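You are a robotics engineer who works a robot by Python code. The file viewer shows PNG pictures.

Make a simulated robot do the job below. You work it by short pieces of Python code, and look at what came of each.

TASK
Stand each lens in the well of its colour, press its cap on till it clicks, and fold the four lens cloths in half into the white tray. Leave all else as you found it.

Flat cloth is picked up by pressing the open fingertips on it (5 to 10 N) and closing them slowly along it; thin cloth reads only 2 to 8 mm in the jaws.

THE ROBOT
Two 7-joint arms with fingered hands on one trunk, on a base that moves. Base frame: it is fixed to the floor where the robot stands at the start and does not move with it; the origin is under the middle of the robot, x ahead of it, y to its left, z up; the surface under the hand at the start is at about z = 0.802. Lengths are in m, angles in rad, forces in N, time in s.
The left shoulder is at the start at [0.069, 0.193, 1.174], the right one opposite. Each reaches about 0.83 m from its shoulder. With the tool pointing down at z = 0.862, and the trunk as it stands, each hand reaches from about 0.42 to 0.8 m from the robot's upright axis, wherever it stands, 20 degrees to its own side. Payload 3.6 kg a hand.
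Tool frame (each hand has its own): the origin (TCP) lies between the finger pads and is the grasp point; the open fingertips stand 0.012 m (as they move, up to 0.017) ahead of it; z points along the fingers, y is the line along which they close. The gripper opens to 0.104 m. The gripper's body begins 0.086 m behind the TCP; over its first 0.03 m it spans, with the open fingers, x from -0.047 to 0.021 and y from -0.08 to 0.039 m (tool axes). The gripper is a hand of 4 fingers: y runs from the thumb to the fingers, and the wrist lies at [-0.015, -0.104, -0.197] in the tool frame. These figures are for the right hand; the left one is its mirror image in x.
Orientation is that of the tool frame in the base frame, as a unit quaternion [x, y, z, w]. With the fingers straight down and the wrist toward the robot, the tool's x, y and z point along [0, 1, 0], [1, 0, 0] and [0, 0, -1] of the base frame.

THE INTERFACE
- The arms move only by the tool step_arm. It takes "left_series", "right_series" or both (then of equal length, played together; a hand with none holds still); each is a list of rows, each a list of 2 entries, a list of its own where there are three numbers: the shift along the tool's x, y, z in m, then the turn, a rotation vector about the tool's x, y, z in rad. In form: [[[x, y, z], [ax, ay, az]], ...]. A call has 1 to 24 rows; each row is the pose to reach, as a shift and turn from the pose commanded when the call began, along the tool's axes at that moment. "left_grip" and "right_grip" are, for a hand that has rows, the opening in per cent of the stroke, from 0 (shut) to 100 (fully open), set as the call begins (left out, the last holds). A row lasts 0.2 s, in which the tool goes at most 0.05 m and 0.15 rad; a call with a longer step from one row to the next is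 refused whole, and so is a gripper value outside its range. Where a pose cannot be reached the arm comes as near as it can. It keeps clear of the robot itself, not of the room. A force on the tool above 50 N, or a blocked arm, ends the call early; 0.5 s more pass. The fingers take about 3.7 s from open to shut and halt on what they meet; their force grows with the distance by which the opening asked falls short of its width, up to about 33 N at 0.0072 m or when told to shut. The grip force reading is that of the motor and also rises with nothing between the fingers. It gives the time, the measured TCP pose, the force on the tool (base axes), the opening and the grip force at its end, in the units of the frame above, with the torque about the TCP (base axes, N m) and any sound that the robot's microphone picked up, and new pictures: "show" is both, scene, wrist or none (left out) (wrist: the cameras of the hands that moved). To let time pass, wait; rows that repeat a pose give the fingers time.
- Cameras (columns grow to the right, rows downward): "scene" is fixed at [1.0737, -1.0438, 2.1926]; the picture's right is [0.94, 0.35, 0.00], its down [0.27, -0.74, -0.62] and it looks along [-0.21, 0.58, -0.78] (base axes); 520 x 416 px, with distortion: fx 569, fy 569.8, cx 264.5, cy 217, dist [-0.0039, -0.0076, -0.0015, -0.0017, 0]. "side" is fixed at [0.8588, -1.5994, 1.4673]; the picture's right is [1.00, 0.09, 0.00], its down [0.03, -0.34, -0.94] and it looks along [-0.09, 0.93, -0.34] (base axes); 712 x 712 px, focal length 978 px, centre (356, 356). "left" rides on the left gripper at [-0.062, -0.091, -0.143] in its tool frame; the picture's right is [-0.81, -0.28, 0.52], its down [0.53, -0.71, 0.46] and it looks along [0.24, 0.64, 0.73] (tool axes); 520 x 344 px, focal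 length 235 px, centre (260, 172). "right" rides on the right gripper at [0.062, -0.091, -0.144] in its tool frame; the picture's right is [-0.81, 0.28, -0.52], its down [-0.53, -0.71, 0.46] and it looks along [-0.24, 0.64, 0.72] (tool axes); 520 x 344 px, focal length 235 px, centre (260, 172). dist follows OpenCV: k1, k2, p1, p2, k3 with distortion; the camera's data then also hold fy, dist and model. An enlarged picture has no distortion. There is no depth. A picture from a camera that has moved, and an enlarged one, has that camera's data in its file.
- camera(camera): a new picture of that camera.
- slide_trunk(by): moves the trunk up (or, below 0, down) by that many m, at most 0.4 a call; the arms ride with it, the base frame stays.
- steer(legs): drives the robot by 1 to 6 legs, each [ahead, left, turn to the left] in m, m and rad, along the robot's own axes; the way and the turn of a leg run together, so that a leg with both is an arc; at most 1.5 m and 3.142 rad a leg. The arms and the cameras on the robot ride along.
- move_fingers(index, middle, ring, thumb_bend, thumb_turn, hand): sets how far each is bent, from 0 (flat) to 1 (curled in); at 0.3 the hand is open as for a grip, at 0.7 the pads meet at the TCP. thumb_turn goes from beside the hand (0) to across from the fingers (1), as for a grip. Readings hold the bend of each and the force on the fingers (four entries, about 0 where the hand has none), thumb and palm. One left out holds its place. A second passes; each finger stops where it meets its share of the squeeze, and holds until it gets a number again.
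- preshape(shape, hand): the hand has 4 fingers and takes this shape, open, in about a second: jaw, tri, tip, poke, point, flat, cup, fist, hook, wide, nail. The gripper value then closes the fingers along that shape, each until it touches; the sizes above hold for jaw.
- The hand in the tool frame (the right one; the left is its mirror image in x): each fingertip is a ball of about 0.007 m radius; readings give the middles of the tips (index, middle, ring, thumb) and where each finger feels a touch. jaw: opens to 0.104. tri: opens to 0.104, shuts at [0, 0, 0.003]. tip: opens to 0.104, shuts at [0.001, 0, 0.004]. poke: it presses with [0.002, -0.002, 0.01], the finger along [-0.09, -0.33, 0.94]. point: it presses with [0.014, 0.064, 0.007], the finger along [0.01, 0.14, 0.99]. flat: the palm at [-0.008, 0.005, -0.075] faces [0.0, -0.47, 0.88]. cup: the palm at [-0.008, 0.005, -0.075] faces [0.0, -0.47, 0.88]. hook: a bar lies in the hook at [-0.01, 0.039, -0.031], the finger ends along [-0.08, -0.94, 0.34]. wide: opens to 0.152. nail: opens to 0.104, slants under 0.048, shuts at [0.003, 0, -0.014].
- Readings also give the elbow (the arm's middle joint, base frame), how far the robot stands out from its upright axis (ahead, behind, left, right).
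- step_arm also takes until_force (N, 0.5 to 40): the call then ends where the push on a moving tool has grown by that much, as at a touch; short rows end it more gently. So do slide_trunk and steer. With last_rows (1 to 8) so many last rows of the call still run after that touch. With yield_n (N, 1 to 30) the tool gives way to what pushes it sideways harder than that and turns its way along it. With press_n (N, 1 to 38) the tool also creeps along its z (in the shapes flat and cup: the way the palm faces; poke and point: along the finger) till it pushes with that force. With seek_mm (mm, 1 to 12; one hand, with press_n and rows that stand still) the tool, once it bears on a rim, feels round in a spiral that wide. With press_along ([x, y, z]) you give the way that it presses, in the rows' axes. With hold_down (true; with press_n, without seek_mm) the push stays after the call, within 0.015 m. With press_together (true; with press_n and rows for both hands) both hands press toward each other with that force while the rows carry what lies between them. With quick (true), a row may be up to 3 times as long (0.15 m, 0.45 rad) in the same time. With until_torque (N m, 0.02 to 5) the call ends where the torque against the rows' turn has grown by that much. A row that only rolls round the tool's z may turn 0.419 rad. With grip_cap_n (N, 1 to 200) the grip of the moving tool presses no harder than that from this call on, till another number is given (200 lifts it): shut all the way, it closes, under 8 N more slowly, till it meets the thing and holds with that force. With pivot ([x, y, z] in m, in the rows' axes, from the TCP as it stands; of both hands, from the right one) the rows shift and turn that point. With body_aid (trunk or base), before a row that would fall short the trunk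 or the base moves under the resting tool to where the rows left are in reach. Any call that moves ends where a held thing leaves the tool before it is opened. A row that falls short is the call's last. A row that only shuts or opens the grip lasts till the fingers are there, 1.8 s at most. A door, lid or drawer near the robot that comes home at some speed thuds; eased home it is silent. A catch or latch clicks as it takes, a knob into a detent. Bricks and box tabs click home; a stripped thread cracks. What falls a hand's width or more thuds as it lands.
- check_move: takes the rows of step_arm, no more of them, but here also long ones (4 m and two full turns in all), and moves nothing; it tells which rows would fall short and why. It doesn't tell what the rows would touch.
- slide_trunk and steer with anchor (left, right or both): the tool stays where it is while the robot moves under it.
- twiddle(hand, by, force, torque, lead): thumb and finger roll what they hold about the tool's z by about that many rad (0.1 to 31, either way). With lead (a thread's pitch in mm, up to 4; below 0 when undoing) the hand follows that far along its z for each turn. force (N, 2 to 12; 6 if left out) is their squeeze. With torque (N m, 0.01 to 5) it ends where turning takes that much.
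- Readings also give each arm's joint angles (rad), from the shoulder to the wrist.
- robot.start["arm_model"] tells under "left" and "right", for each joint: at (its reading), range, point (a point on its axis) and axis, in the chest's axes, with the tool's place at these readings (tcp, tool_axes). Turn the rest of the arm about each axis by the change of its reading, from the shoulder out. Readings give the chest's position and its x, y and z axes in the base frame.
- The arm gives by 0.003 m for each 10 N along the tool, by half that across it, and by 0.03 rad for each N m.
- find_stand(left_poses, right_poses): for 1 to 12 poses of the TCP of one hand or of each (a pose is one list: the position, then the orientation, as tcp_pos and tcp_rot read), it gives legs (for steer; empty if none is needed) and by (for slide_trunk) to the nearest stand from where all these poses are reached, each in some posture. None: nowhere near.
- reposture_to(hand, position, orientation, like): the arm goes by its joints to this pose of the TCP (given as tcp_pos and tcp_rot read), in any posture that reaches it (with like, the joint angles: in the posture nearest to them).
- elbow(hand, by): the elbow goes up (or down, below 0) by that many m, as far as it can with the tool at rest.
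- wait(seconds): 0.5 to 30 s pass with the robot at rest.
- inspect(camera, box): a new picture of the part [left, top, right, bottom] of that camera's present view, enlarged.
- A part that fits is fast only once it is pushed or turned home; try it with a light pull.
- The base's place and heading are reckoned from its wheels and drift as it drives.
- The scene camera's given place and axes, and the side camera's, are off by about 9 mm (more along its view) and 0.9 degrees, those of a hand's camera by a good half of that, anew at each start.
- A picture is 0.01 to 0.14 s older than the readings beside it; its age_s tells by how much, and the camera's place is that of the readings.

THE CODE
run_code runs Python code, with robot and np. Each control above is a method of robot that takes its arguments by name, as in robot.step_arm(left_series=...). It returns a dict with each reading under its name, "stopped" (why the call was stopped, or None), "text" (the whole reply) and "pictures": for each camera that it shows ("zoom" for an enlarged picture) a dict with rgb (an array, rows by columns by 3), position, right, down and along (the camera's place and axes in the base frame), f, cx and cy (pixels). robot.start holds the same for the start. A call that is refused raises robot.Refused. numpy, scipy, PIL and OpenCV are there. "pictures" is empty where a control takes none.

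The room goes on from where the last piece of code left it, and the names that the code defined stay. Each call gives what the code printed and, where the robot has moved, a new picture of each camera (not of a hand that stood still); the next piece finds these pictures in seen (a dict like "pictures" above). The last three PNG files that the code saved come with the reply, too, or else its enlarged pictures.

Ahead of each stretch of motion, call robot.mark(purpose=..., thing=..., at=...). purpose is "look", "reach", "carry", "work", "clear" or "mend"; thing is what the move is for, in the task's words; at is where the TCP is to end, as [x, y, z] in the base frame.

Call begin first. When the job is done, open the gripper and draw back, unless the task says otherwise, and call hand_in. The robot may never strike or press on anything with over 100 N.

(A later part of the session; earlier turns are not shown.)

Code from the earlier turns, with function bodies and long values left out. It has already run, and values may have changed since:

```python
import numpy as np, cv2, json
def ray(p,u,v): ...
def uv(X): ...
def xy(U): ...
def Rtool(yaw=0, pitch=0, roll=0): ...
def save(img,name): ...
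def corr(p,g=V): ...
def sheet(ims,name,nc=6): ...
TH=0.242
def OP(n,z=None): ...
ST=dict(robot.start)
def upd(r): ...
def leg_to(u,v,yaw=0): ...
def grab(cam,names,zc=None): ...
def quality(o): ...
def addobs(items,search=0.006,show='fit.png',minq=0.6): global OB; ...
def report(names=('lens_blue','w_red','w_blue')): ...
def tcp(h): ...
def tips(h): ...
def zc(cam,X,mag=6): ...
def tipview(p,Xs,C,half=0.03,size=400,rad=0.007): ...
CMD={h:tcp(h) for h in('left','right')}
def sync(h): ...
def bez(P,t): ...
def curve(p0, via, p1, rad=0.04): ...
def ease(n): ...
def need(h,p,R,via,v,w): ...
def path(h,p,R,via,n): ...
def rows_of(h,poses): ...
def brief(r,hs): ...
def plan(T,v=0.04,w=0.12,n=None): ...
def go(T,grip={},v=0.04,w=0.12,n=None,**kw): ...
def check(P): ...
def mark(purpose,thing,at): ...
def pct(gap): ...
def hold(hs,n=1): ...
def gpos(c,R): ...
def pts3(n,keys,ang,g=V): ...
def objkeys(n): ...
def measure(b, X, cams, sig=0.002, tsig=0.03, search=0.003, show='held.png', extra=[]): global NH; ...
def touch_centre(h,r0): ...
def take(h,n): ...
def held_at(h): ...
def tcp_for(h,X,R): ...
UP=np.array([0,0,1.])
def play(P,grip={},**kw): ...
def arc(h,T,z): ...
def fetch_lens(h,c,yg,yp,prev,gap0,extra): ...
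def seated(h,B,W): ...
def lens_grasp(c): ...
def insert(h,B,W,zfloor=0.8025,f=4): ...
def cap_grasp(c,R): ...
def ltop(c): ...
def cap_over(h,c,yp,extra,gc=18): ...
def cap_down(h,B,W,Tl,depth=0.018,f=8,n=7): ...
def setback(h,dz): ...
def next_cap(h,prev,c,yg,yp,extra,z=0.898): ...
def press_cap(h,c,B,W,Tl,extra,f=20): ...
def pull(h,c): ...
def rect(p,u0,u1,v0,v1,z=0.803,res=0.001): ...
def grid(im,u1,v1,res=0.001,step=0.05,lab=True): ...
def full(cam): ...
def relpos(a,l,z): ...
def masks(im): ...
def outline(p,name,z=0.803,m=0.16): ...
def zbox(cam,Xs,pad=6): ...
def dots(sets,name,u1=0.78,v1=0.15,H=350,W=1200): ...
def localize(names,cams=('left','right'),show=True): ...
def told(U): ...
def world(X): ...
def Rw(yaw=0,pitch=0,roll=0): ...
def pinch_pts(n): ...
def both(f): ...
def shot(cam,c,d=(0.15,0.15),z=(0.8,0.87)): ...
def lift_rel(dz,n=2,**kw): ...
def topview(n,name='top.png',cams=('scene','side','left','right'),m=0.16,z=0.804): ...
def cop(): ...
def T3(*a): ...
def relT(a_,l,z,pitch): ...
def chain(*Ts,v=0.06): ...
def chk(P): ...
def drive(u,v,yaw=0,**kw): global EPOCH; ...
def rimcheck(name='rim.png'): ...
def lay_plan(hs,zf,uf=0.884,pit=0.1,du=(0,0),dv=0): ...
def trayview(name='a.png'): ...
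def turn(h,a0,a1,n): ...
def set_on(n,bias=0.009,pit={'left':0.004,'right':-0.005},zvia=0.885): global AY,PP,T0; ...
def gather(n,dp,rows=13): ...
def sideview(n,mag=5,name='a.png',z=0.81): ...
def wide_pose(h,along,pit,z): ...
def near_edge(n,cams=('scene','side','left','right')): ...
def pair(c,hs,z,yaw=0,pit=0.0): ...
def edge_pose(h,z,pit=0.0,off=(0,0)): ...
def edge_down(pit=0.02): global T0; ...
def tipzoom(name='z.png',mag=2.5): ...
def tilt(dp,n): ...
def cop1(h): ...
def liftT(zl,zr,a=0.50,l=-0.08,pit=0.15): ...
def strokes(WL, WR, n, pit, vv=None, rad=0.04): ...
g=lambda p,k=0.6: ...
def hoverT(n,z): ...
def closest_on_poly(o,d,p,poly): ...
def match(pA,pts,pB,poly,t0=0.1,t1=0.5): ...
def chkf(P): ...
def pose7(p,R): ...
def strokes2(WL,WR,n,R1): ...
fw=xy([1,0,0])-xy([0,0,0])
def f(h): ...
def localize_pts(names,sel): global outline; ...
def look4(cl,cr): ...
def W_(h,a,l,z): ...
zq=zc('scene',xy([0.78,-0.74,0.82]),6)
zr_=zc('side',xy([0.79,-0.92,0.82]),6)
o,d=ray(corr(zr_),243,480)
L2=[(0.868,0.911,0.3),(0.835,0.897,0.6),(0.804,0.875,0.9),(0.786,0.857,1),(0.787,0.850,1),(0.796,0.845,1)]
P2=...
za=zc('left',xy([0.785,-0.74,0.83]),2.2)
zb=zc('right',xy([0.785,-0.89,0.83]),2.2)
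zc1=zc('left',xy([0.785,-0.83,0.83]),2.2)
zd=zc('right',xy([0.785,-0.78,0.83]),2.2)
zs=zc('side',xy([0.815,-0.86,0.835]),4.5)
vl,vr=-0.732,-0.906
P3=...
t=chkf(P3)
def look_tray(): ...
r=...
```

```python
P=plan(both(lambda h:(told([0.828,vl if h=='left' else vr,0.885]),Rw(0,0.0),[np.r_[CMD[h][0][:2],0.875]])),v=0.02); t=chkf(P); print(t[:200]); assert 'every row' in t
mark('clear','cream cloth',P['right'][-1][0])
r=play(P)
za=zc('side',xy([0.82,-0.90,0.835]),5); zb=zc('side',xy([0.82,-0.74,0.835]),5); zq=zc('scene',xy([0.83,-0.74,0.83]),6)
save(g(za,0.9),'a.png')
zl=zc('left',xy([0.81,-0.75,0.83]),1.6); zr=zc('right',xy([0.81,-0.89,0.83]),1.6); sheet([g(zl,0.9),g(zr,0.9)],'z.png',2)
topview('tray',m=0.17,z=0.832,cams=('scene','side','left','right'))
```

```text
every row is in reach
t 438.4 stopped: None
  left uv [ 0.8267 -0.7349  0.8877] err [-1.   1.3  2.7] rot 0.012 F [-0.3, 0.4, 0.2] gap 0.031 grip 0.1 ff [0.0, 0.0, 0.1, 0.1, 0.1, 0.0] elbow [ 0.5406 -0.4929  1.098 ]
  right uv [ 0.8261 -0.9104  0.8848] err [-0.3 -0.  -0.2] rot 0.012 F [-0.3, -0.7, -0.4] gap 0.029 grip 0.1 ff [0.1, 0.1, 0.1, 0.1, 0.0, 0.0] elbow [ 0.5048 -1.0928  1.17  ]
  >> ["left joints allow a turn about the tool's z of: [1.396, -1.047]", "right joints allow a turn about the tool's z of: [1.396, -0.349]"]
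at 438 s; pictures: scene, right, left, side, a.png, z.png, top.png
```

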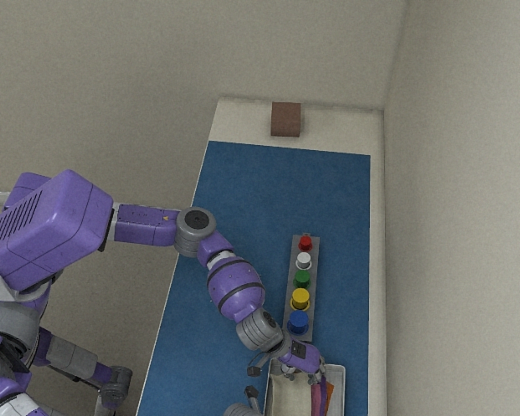

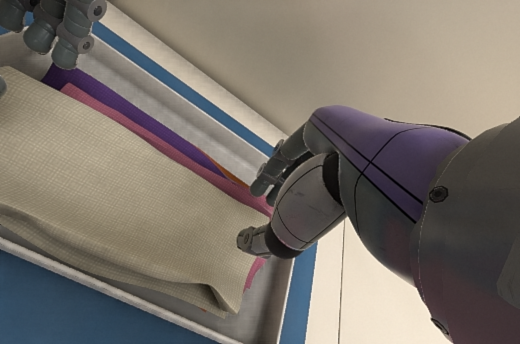

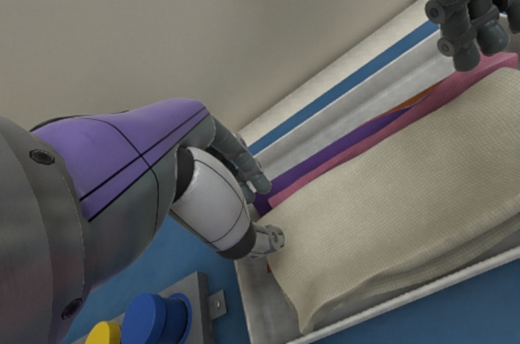

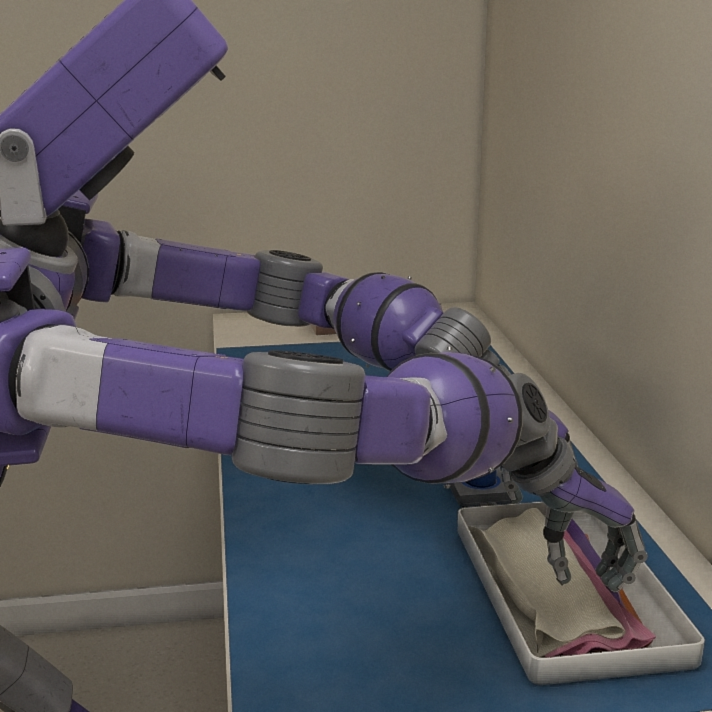

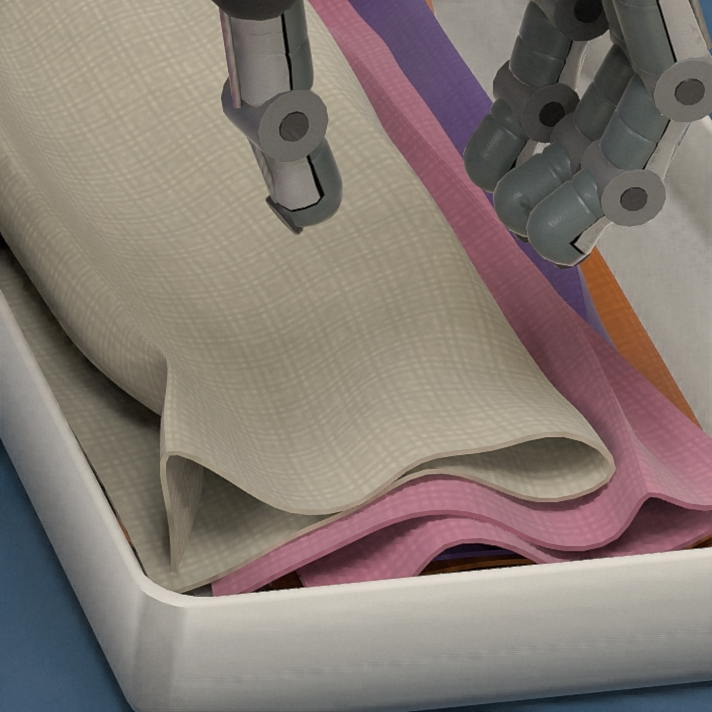

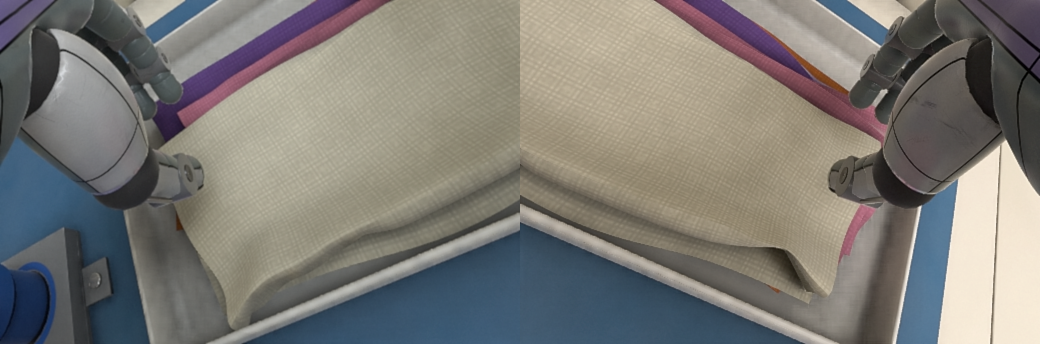

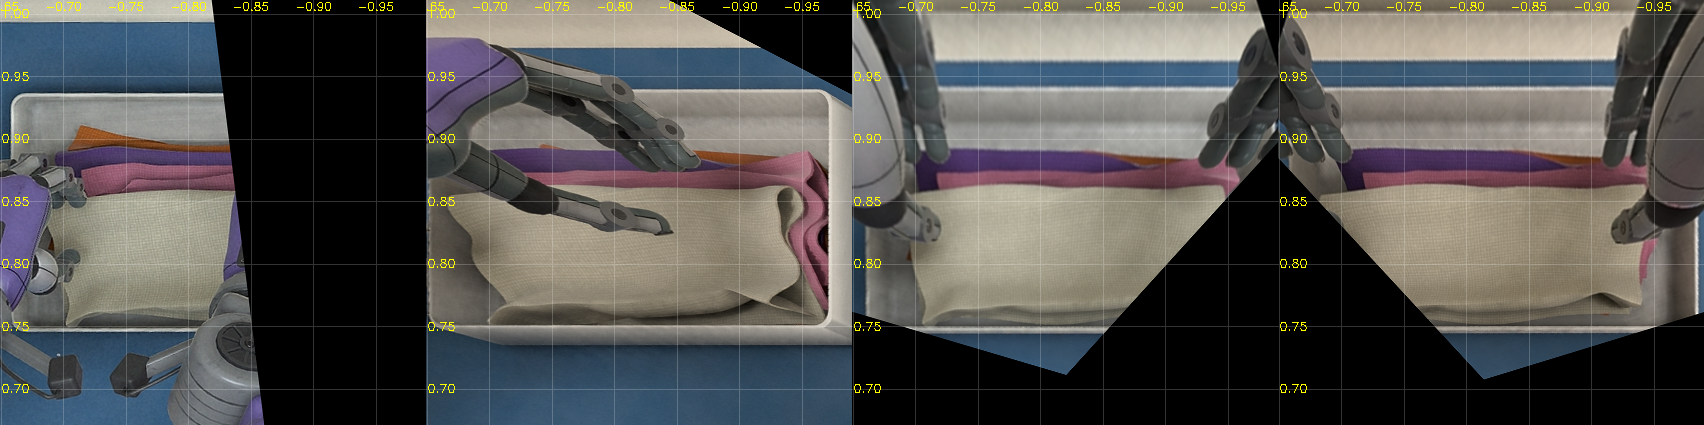

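```python
pl=zc('left',xy([0.81,-0.78,0.835]),1.3); pr=zc('right',xy([0.81,-0.85,0.835]),1.3)
# plane-sweep stereo between the two hand cameras and the side camera over the stack
ps=zc('side',xy([0.82,-0.82,0.835]),3.5)
def rg(p,z):
    im=rect(p,0.745,0.91,-0.97,-0.67,z,0.0005).astype(np.float32).mean(2); ok=im>1
    a=im-cv2.GaussianBlur(im,(0,0),4); s=np.sqrt(cv2.GaussianBlur(a*a,(0,0),8))+0.5
    return a/s,ok
zsr=np.arange(0.806,0.866,0.001); SC=[]
pl_,pr_=full('left'),full('right')
for z in zsr:
    a,oa=rg(pl,z); b,ob=rg(pr,z); SC.append(cv2.GaussianBlur(a*b*oa*ob,(0,0),12))
SC=np.array(SC); Hh=zsr[SC.argmax(0)]; Q=SC.max(0)
print(Hh.shape)
print('v:   ',[round(-0.67-j*0.0005,2) for j in range(60,560,50)])
for i in range(40,320,20): print('u %.3f'%(0.91-i*0.0005),' '.join(('%.3f'%Hh[i,j] if Q[i,j]>0.25 else '  -  ') for j in range(60,560,50)))
zb=zc('side',xy([0.81,-0.73,0.835]),6); zq=zc('scene',xy([0.81,-0.73,0.835]),8)
save(g(zb,0.9),'a.png'); save(g(zq,0.9),'b.png')
```

```text
(331, 600)
v:    [-0.7, -0.73, -0.75, -0.78, -0.8, -0.83, -0.85, -0.88, -0.9, -0.93]
u 0.890   -   0.809 0.834 0.806 0.808 0.809 0.856 0.823 0.823   -  
u 0.880   -   0.821 0.824 0.817 0.815 0.806 0.822 0.806 0.806   -  
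u 0.870   -   0.832 0.834 0.829 0.827 0.825 0.833 0.813 0.813   -  
u 0.860   -   0.835 0.846 0.845 0.838 0.837 0.847 0.832 0.832   -  
u 0.850   -   0.848 0.856 0.856 0.854 0.852 0.857 0.841 0.850   -  
u 0.840   -   0.857 0.864 0.865 0.862 0.865 0.865 0.864 0.860   -  
u 0.830   -     -   0.864 0.863 0.853 0.844   -     -   0.812   -  
u 0.820   -     -   0.840 0.837 0.844 0.841   -     -   0.806   -  
u 0.810   -     -   0.839 0.854 0.840 0.825 0.825 0.815   -     -  
u 0.800   -     -   0.863 0.849 0.824 0.823 0.824 0.824   -     -  
u 0.790   -     -     -   0.825 0.832 0.832 0.849   -     -     -  
u 0.780   -     -     -   0.851 0.841   -   0.855   -     -     -  
u 0.770   -     -     -   0.810 0.837 0.837 0.809   -     -     -  
u 0.760   -     -     -   0.811 0.811 0.845 0.820   -     -     -
at 438 s; pictures: a.png, b.png
```

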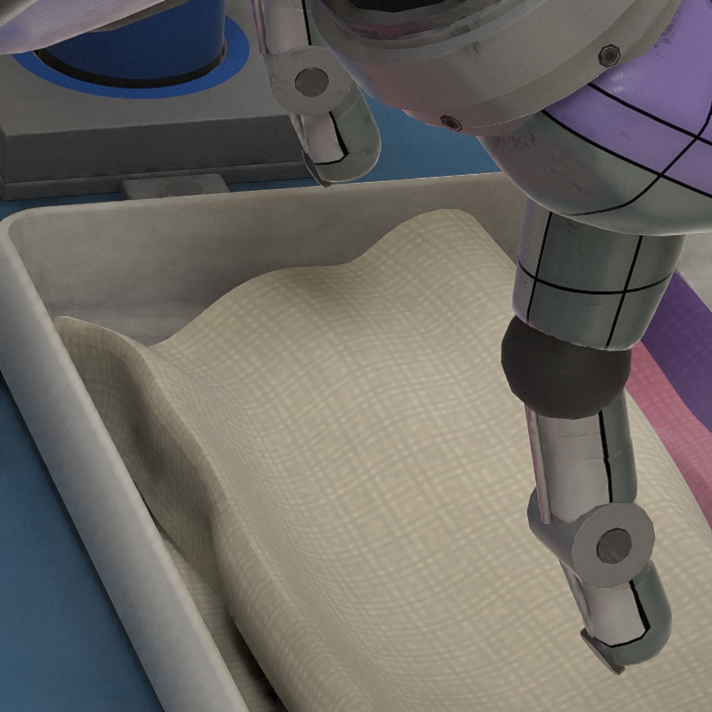

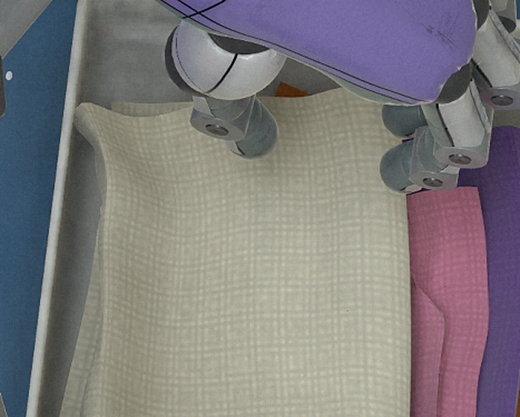

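```python
o,d=ray(corr(zb),450,210)
for vv in(-0.69,-0.70): 
    ou,du=uv(o),uv(o+d)-uv(o); print('fold left end',ou+du*(vv-ou[1])/du[1])
x0,y0,h0=ST['robot x, y, heading']; hd=h0-TH
def f(h):
    s=1 if h=='left' else -1; p0=CMD[h][0]
    return (relpos(0.47,-0.05+s*0.14,0.99),Rtool(hd,0.1),[p0+UP*0.05-fw*0.015])
P=plan(both(f),v=0.035); t=chkf(P); print(len(P['left']),t[:200]); assert 'every row' in t
mark('clear','cream cloth',P['right'][-1][0])
r=play(P,{'left':100,'right':100})
trayview('a.png')
save(g(zc('side',xy([0.81,-0.43,0.84]),5),1.0),'b.png')
topview('tray',m=0.17,z=0.83,cams=('scene','side','left','right'))
```

```text
fold left end [ 0.8427 -0.69    0.8454]
fold left end [ 0.8391 -0.7     0.8511]
11 every row is in reach
t 441.1 stopped: None
  left uv [ 0.6397 -0.6518  0.9908] err [-2.2  0.1  0.8] rot 0.010 F [-0.2, 0.3, 0.1] gap 0.0987 grip 0.0 ff [0.0, 0.1, 0.0, 0.0, 0.0, 0.0] elbow [ 0.4839 -0.3512  1.134 ]
  right uv [ 0.6381 -0.9328  0.9906] err [ 0.2 -0.4  0.6] rot 0.008 F [-0.1, -0.5, -0.5] gap 0.104 grip 0.0 ff [0.0, 0.0, 0.0, 0.0, 0.1, 0.0] elbow [ 0.387  -1.2028  1.213 ]
  >> ["left joints allow a turn about the tool's z of: [4.363, -1.396]", "right joints allow a turn about the tool's z of: [5.236, -0.698]"]
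at 441 s; pictures: scene, right, left, side, a.png, b.png, top.png
```

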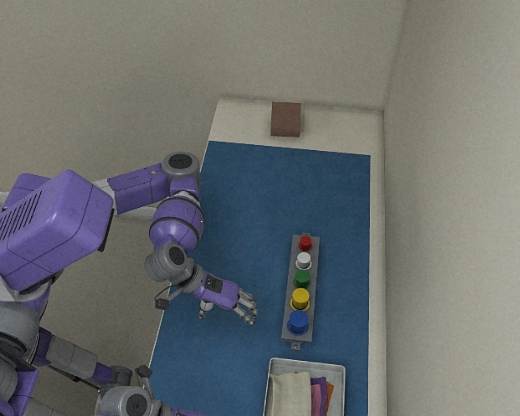

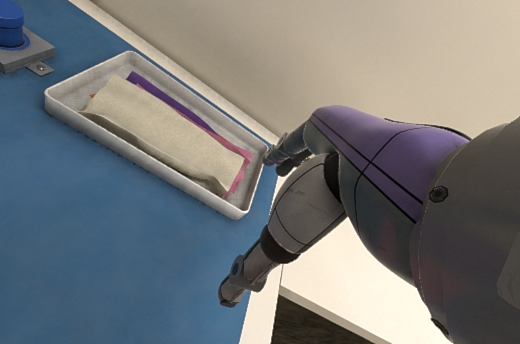

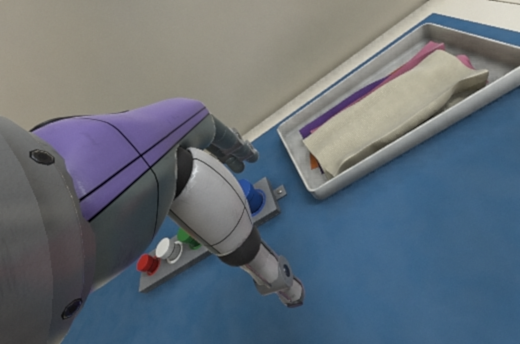

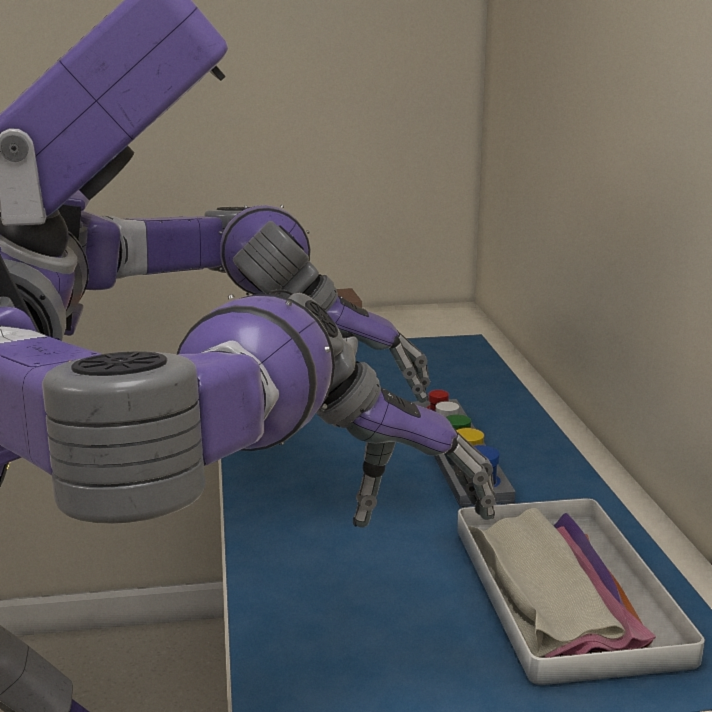

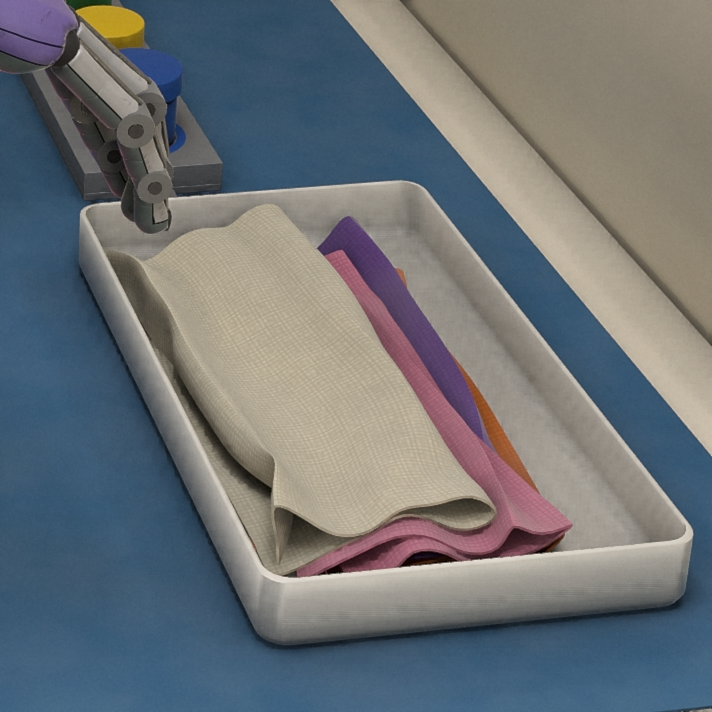

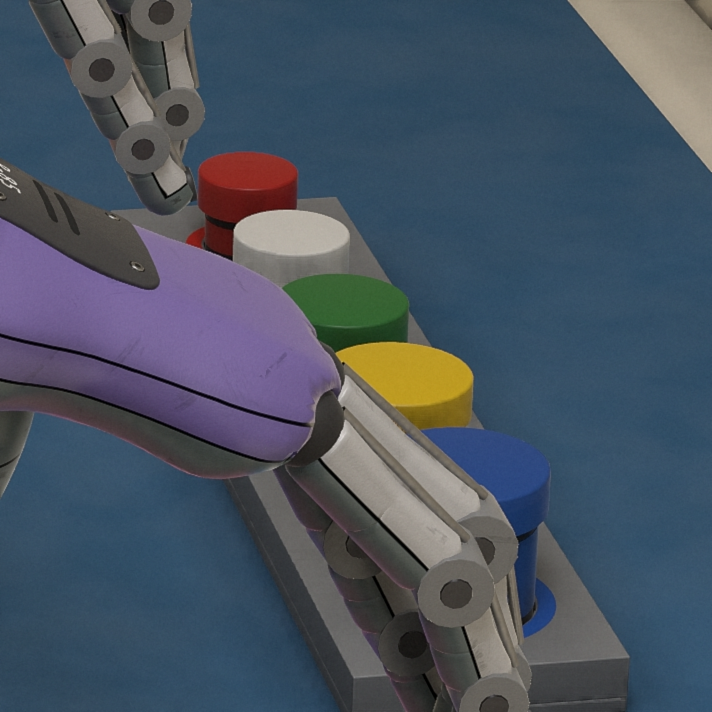

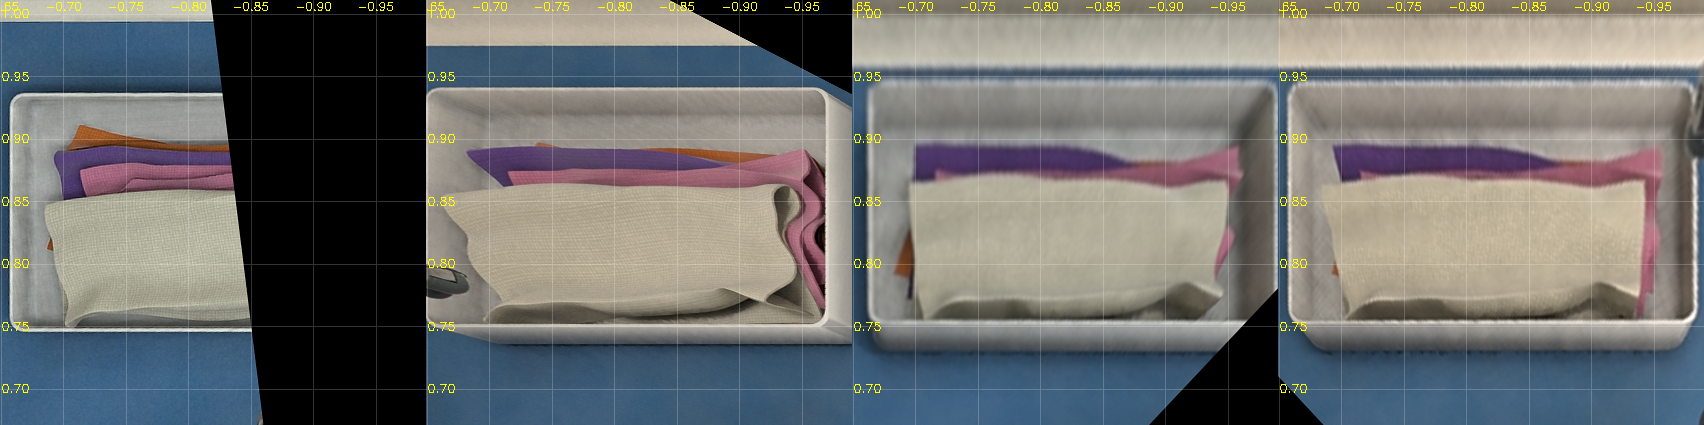

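```python
s0=robot.start['pictures']['scene']['rgb']; s1=full('scene')['rgb']
up=lambda im:cv2.resize(im[80:416,170:400],None,fx=2.2,fy=2.2,interpolation=cv2.INTER_CUBIC)
save(np.hstack([up(s0),up(s1)]),'a.png')
save(zc('scene',xy([0.808,-0.425,0.84]),3.2)['rgb'],'b.png')
sheet([g(zc('left',xy([0.83,-0.82,0.83]),2.2),0.9),g(zc('right',xy([0.83,-0.82,0.83]),2.2),0.9)],'z.png',2)
```

```text
at 441 s; pictures: a.png, b.png, z.png
```

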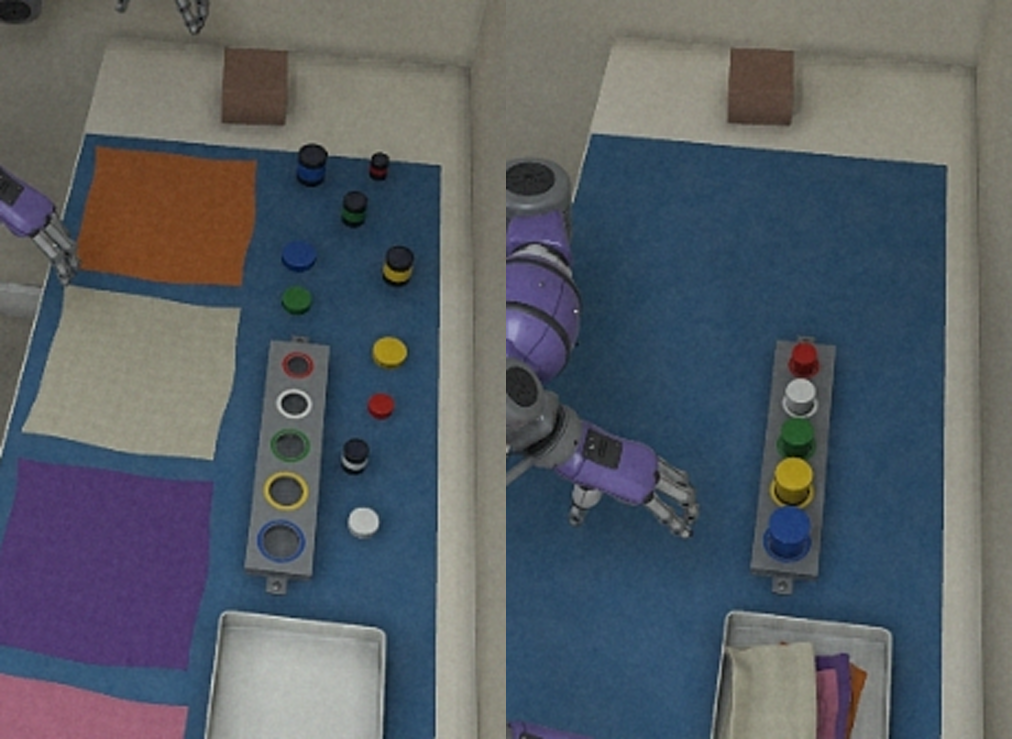

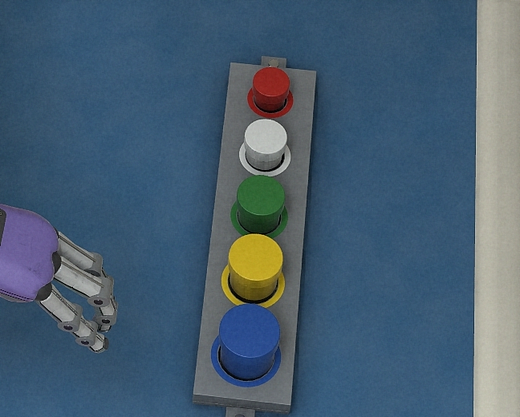

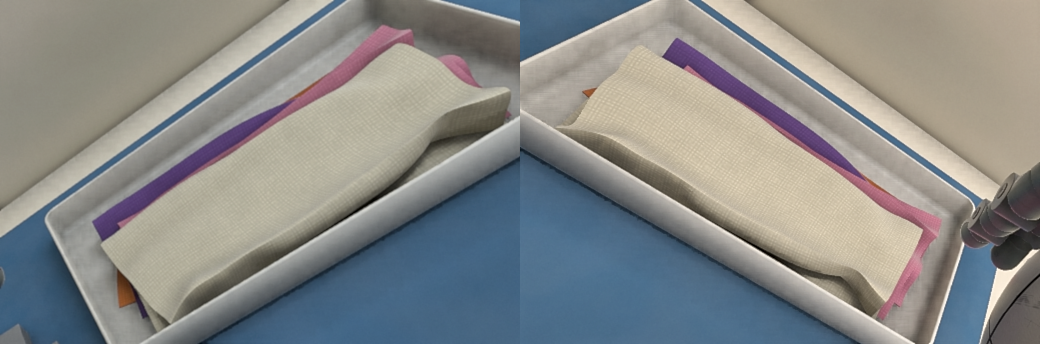

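Request:
hand_in()

```text
Handed in.
```

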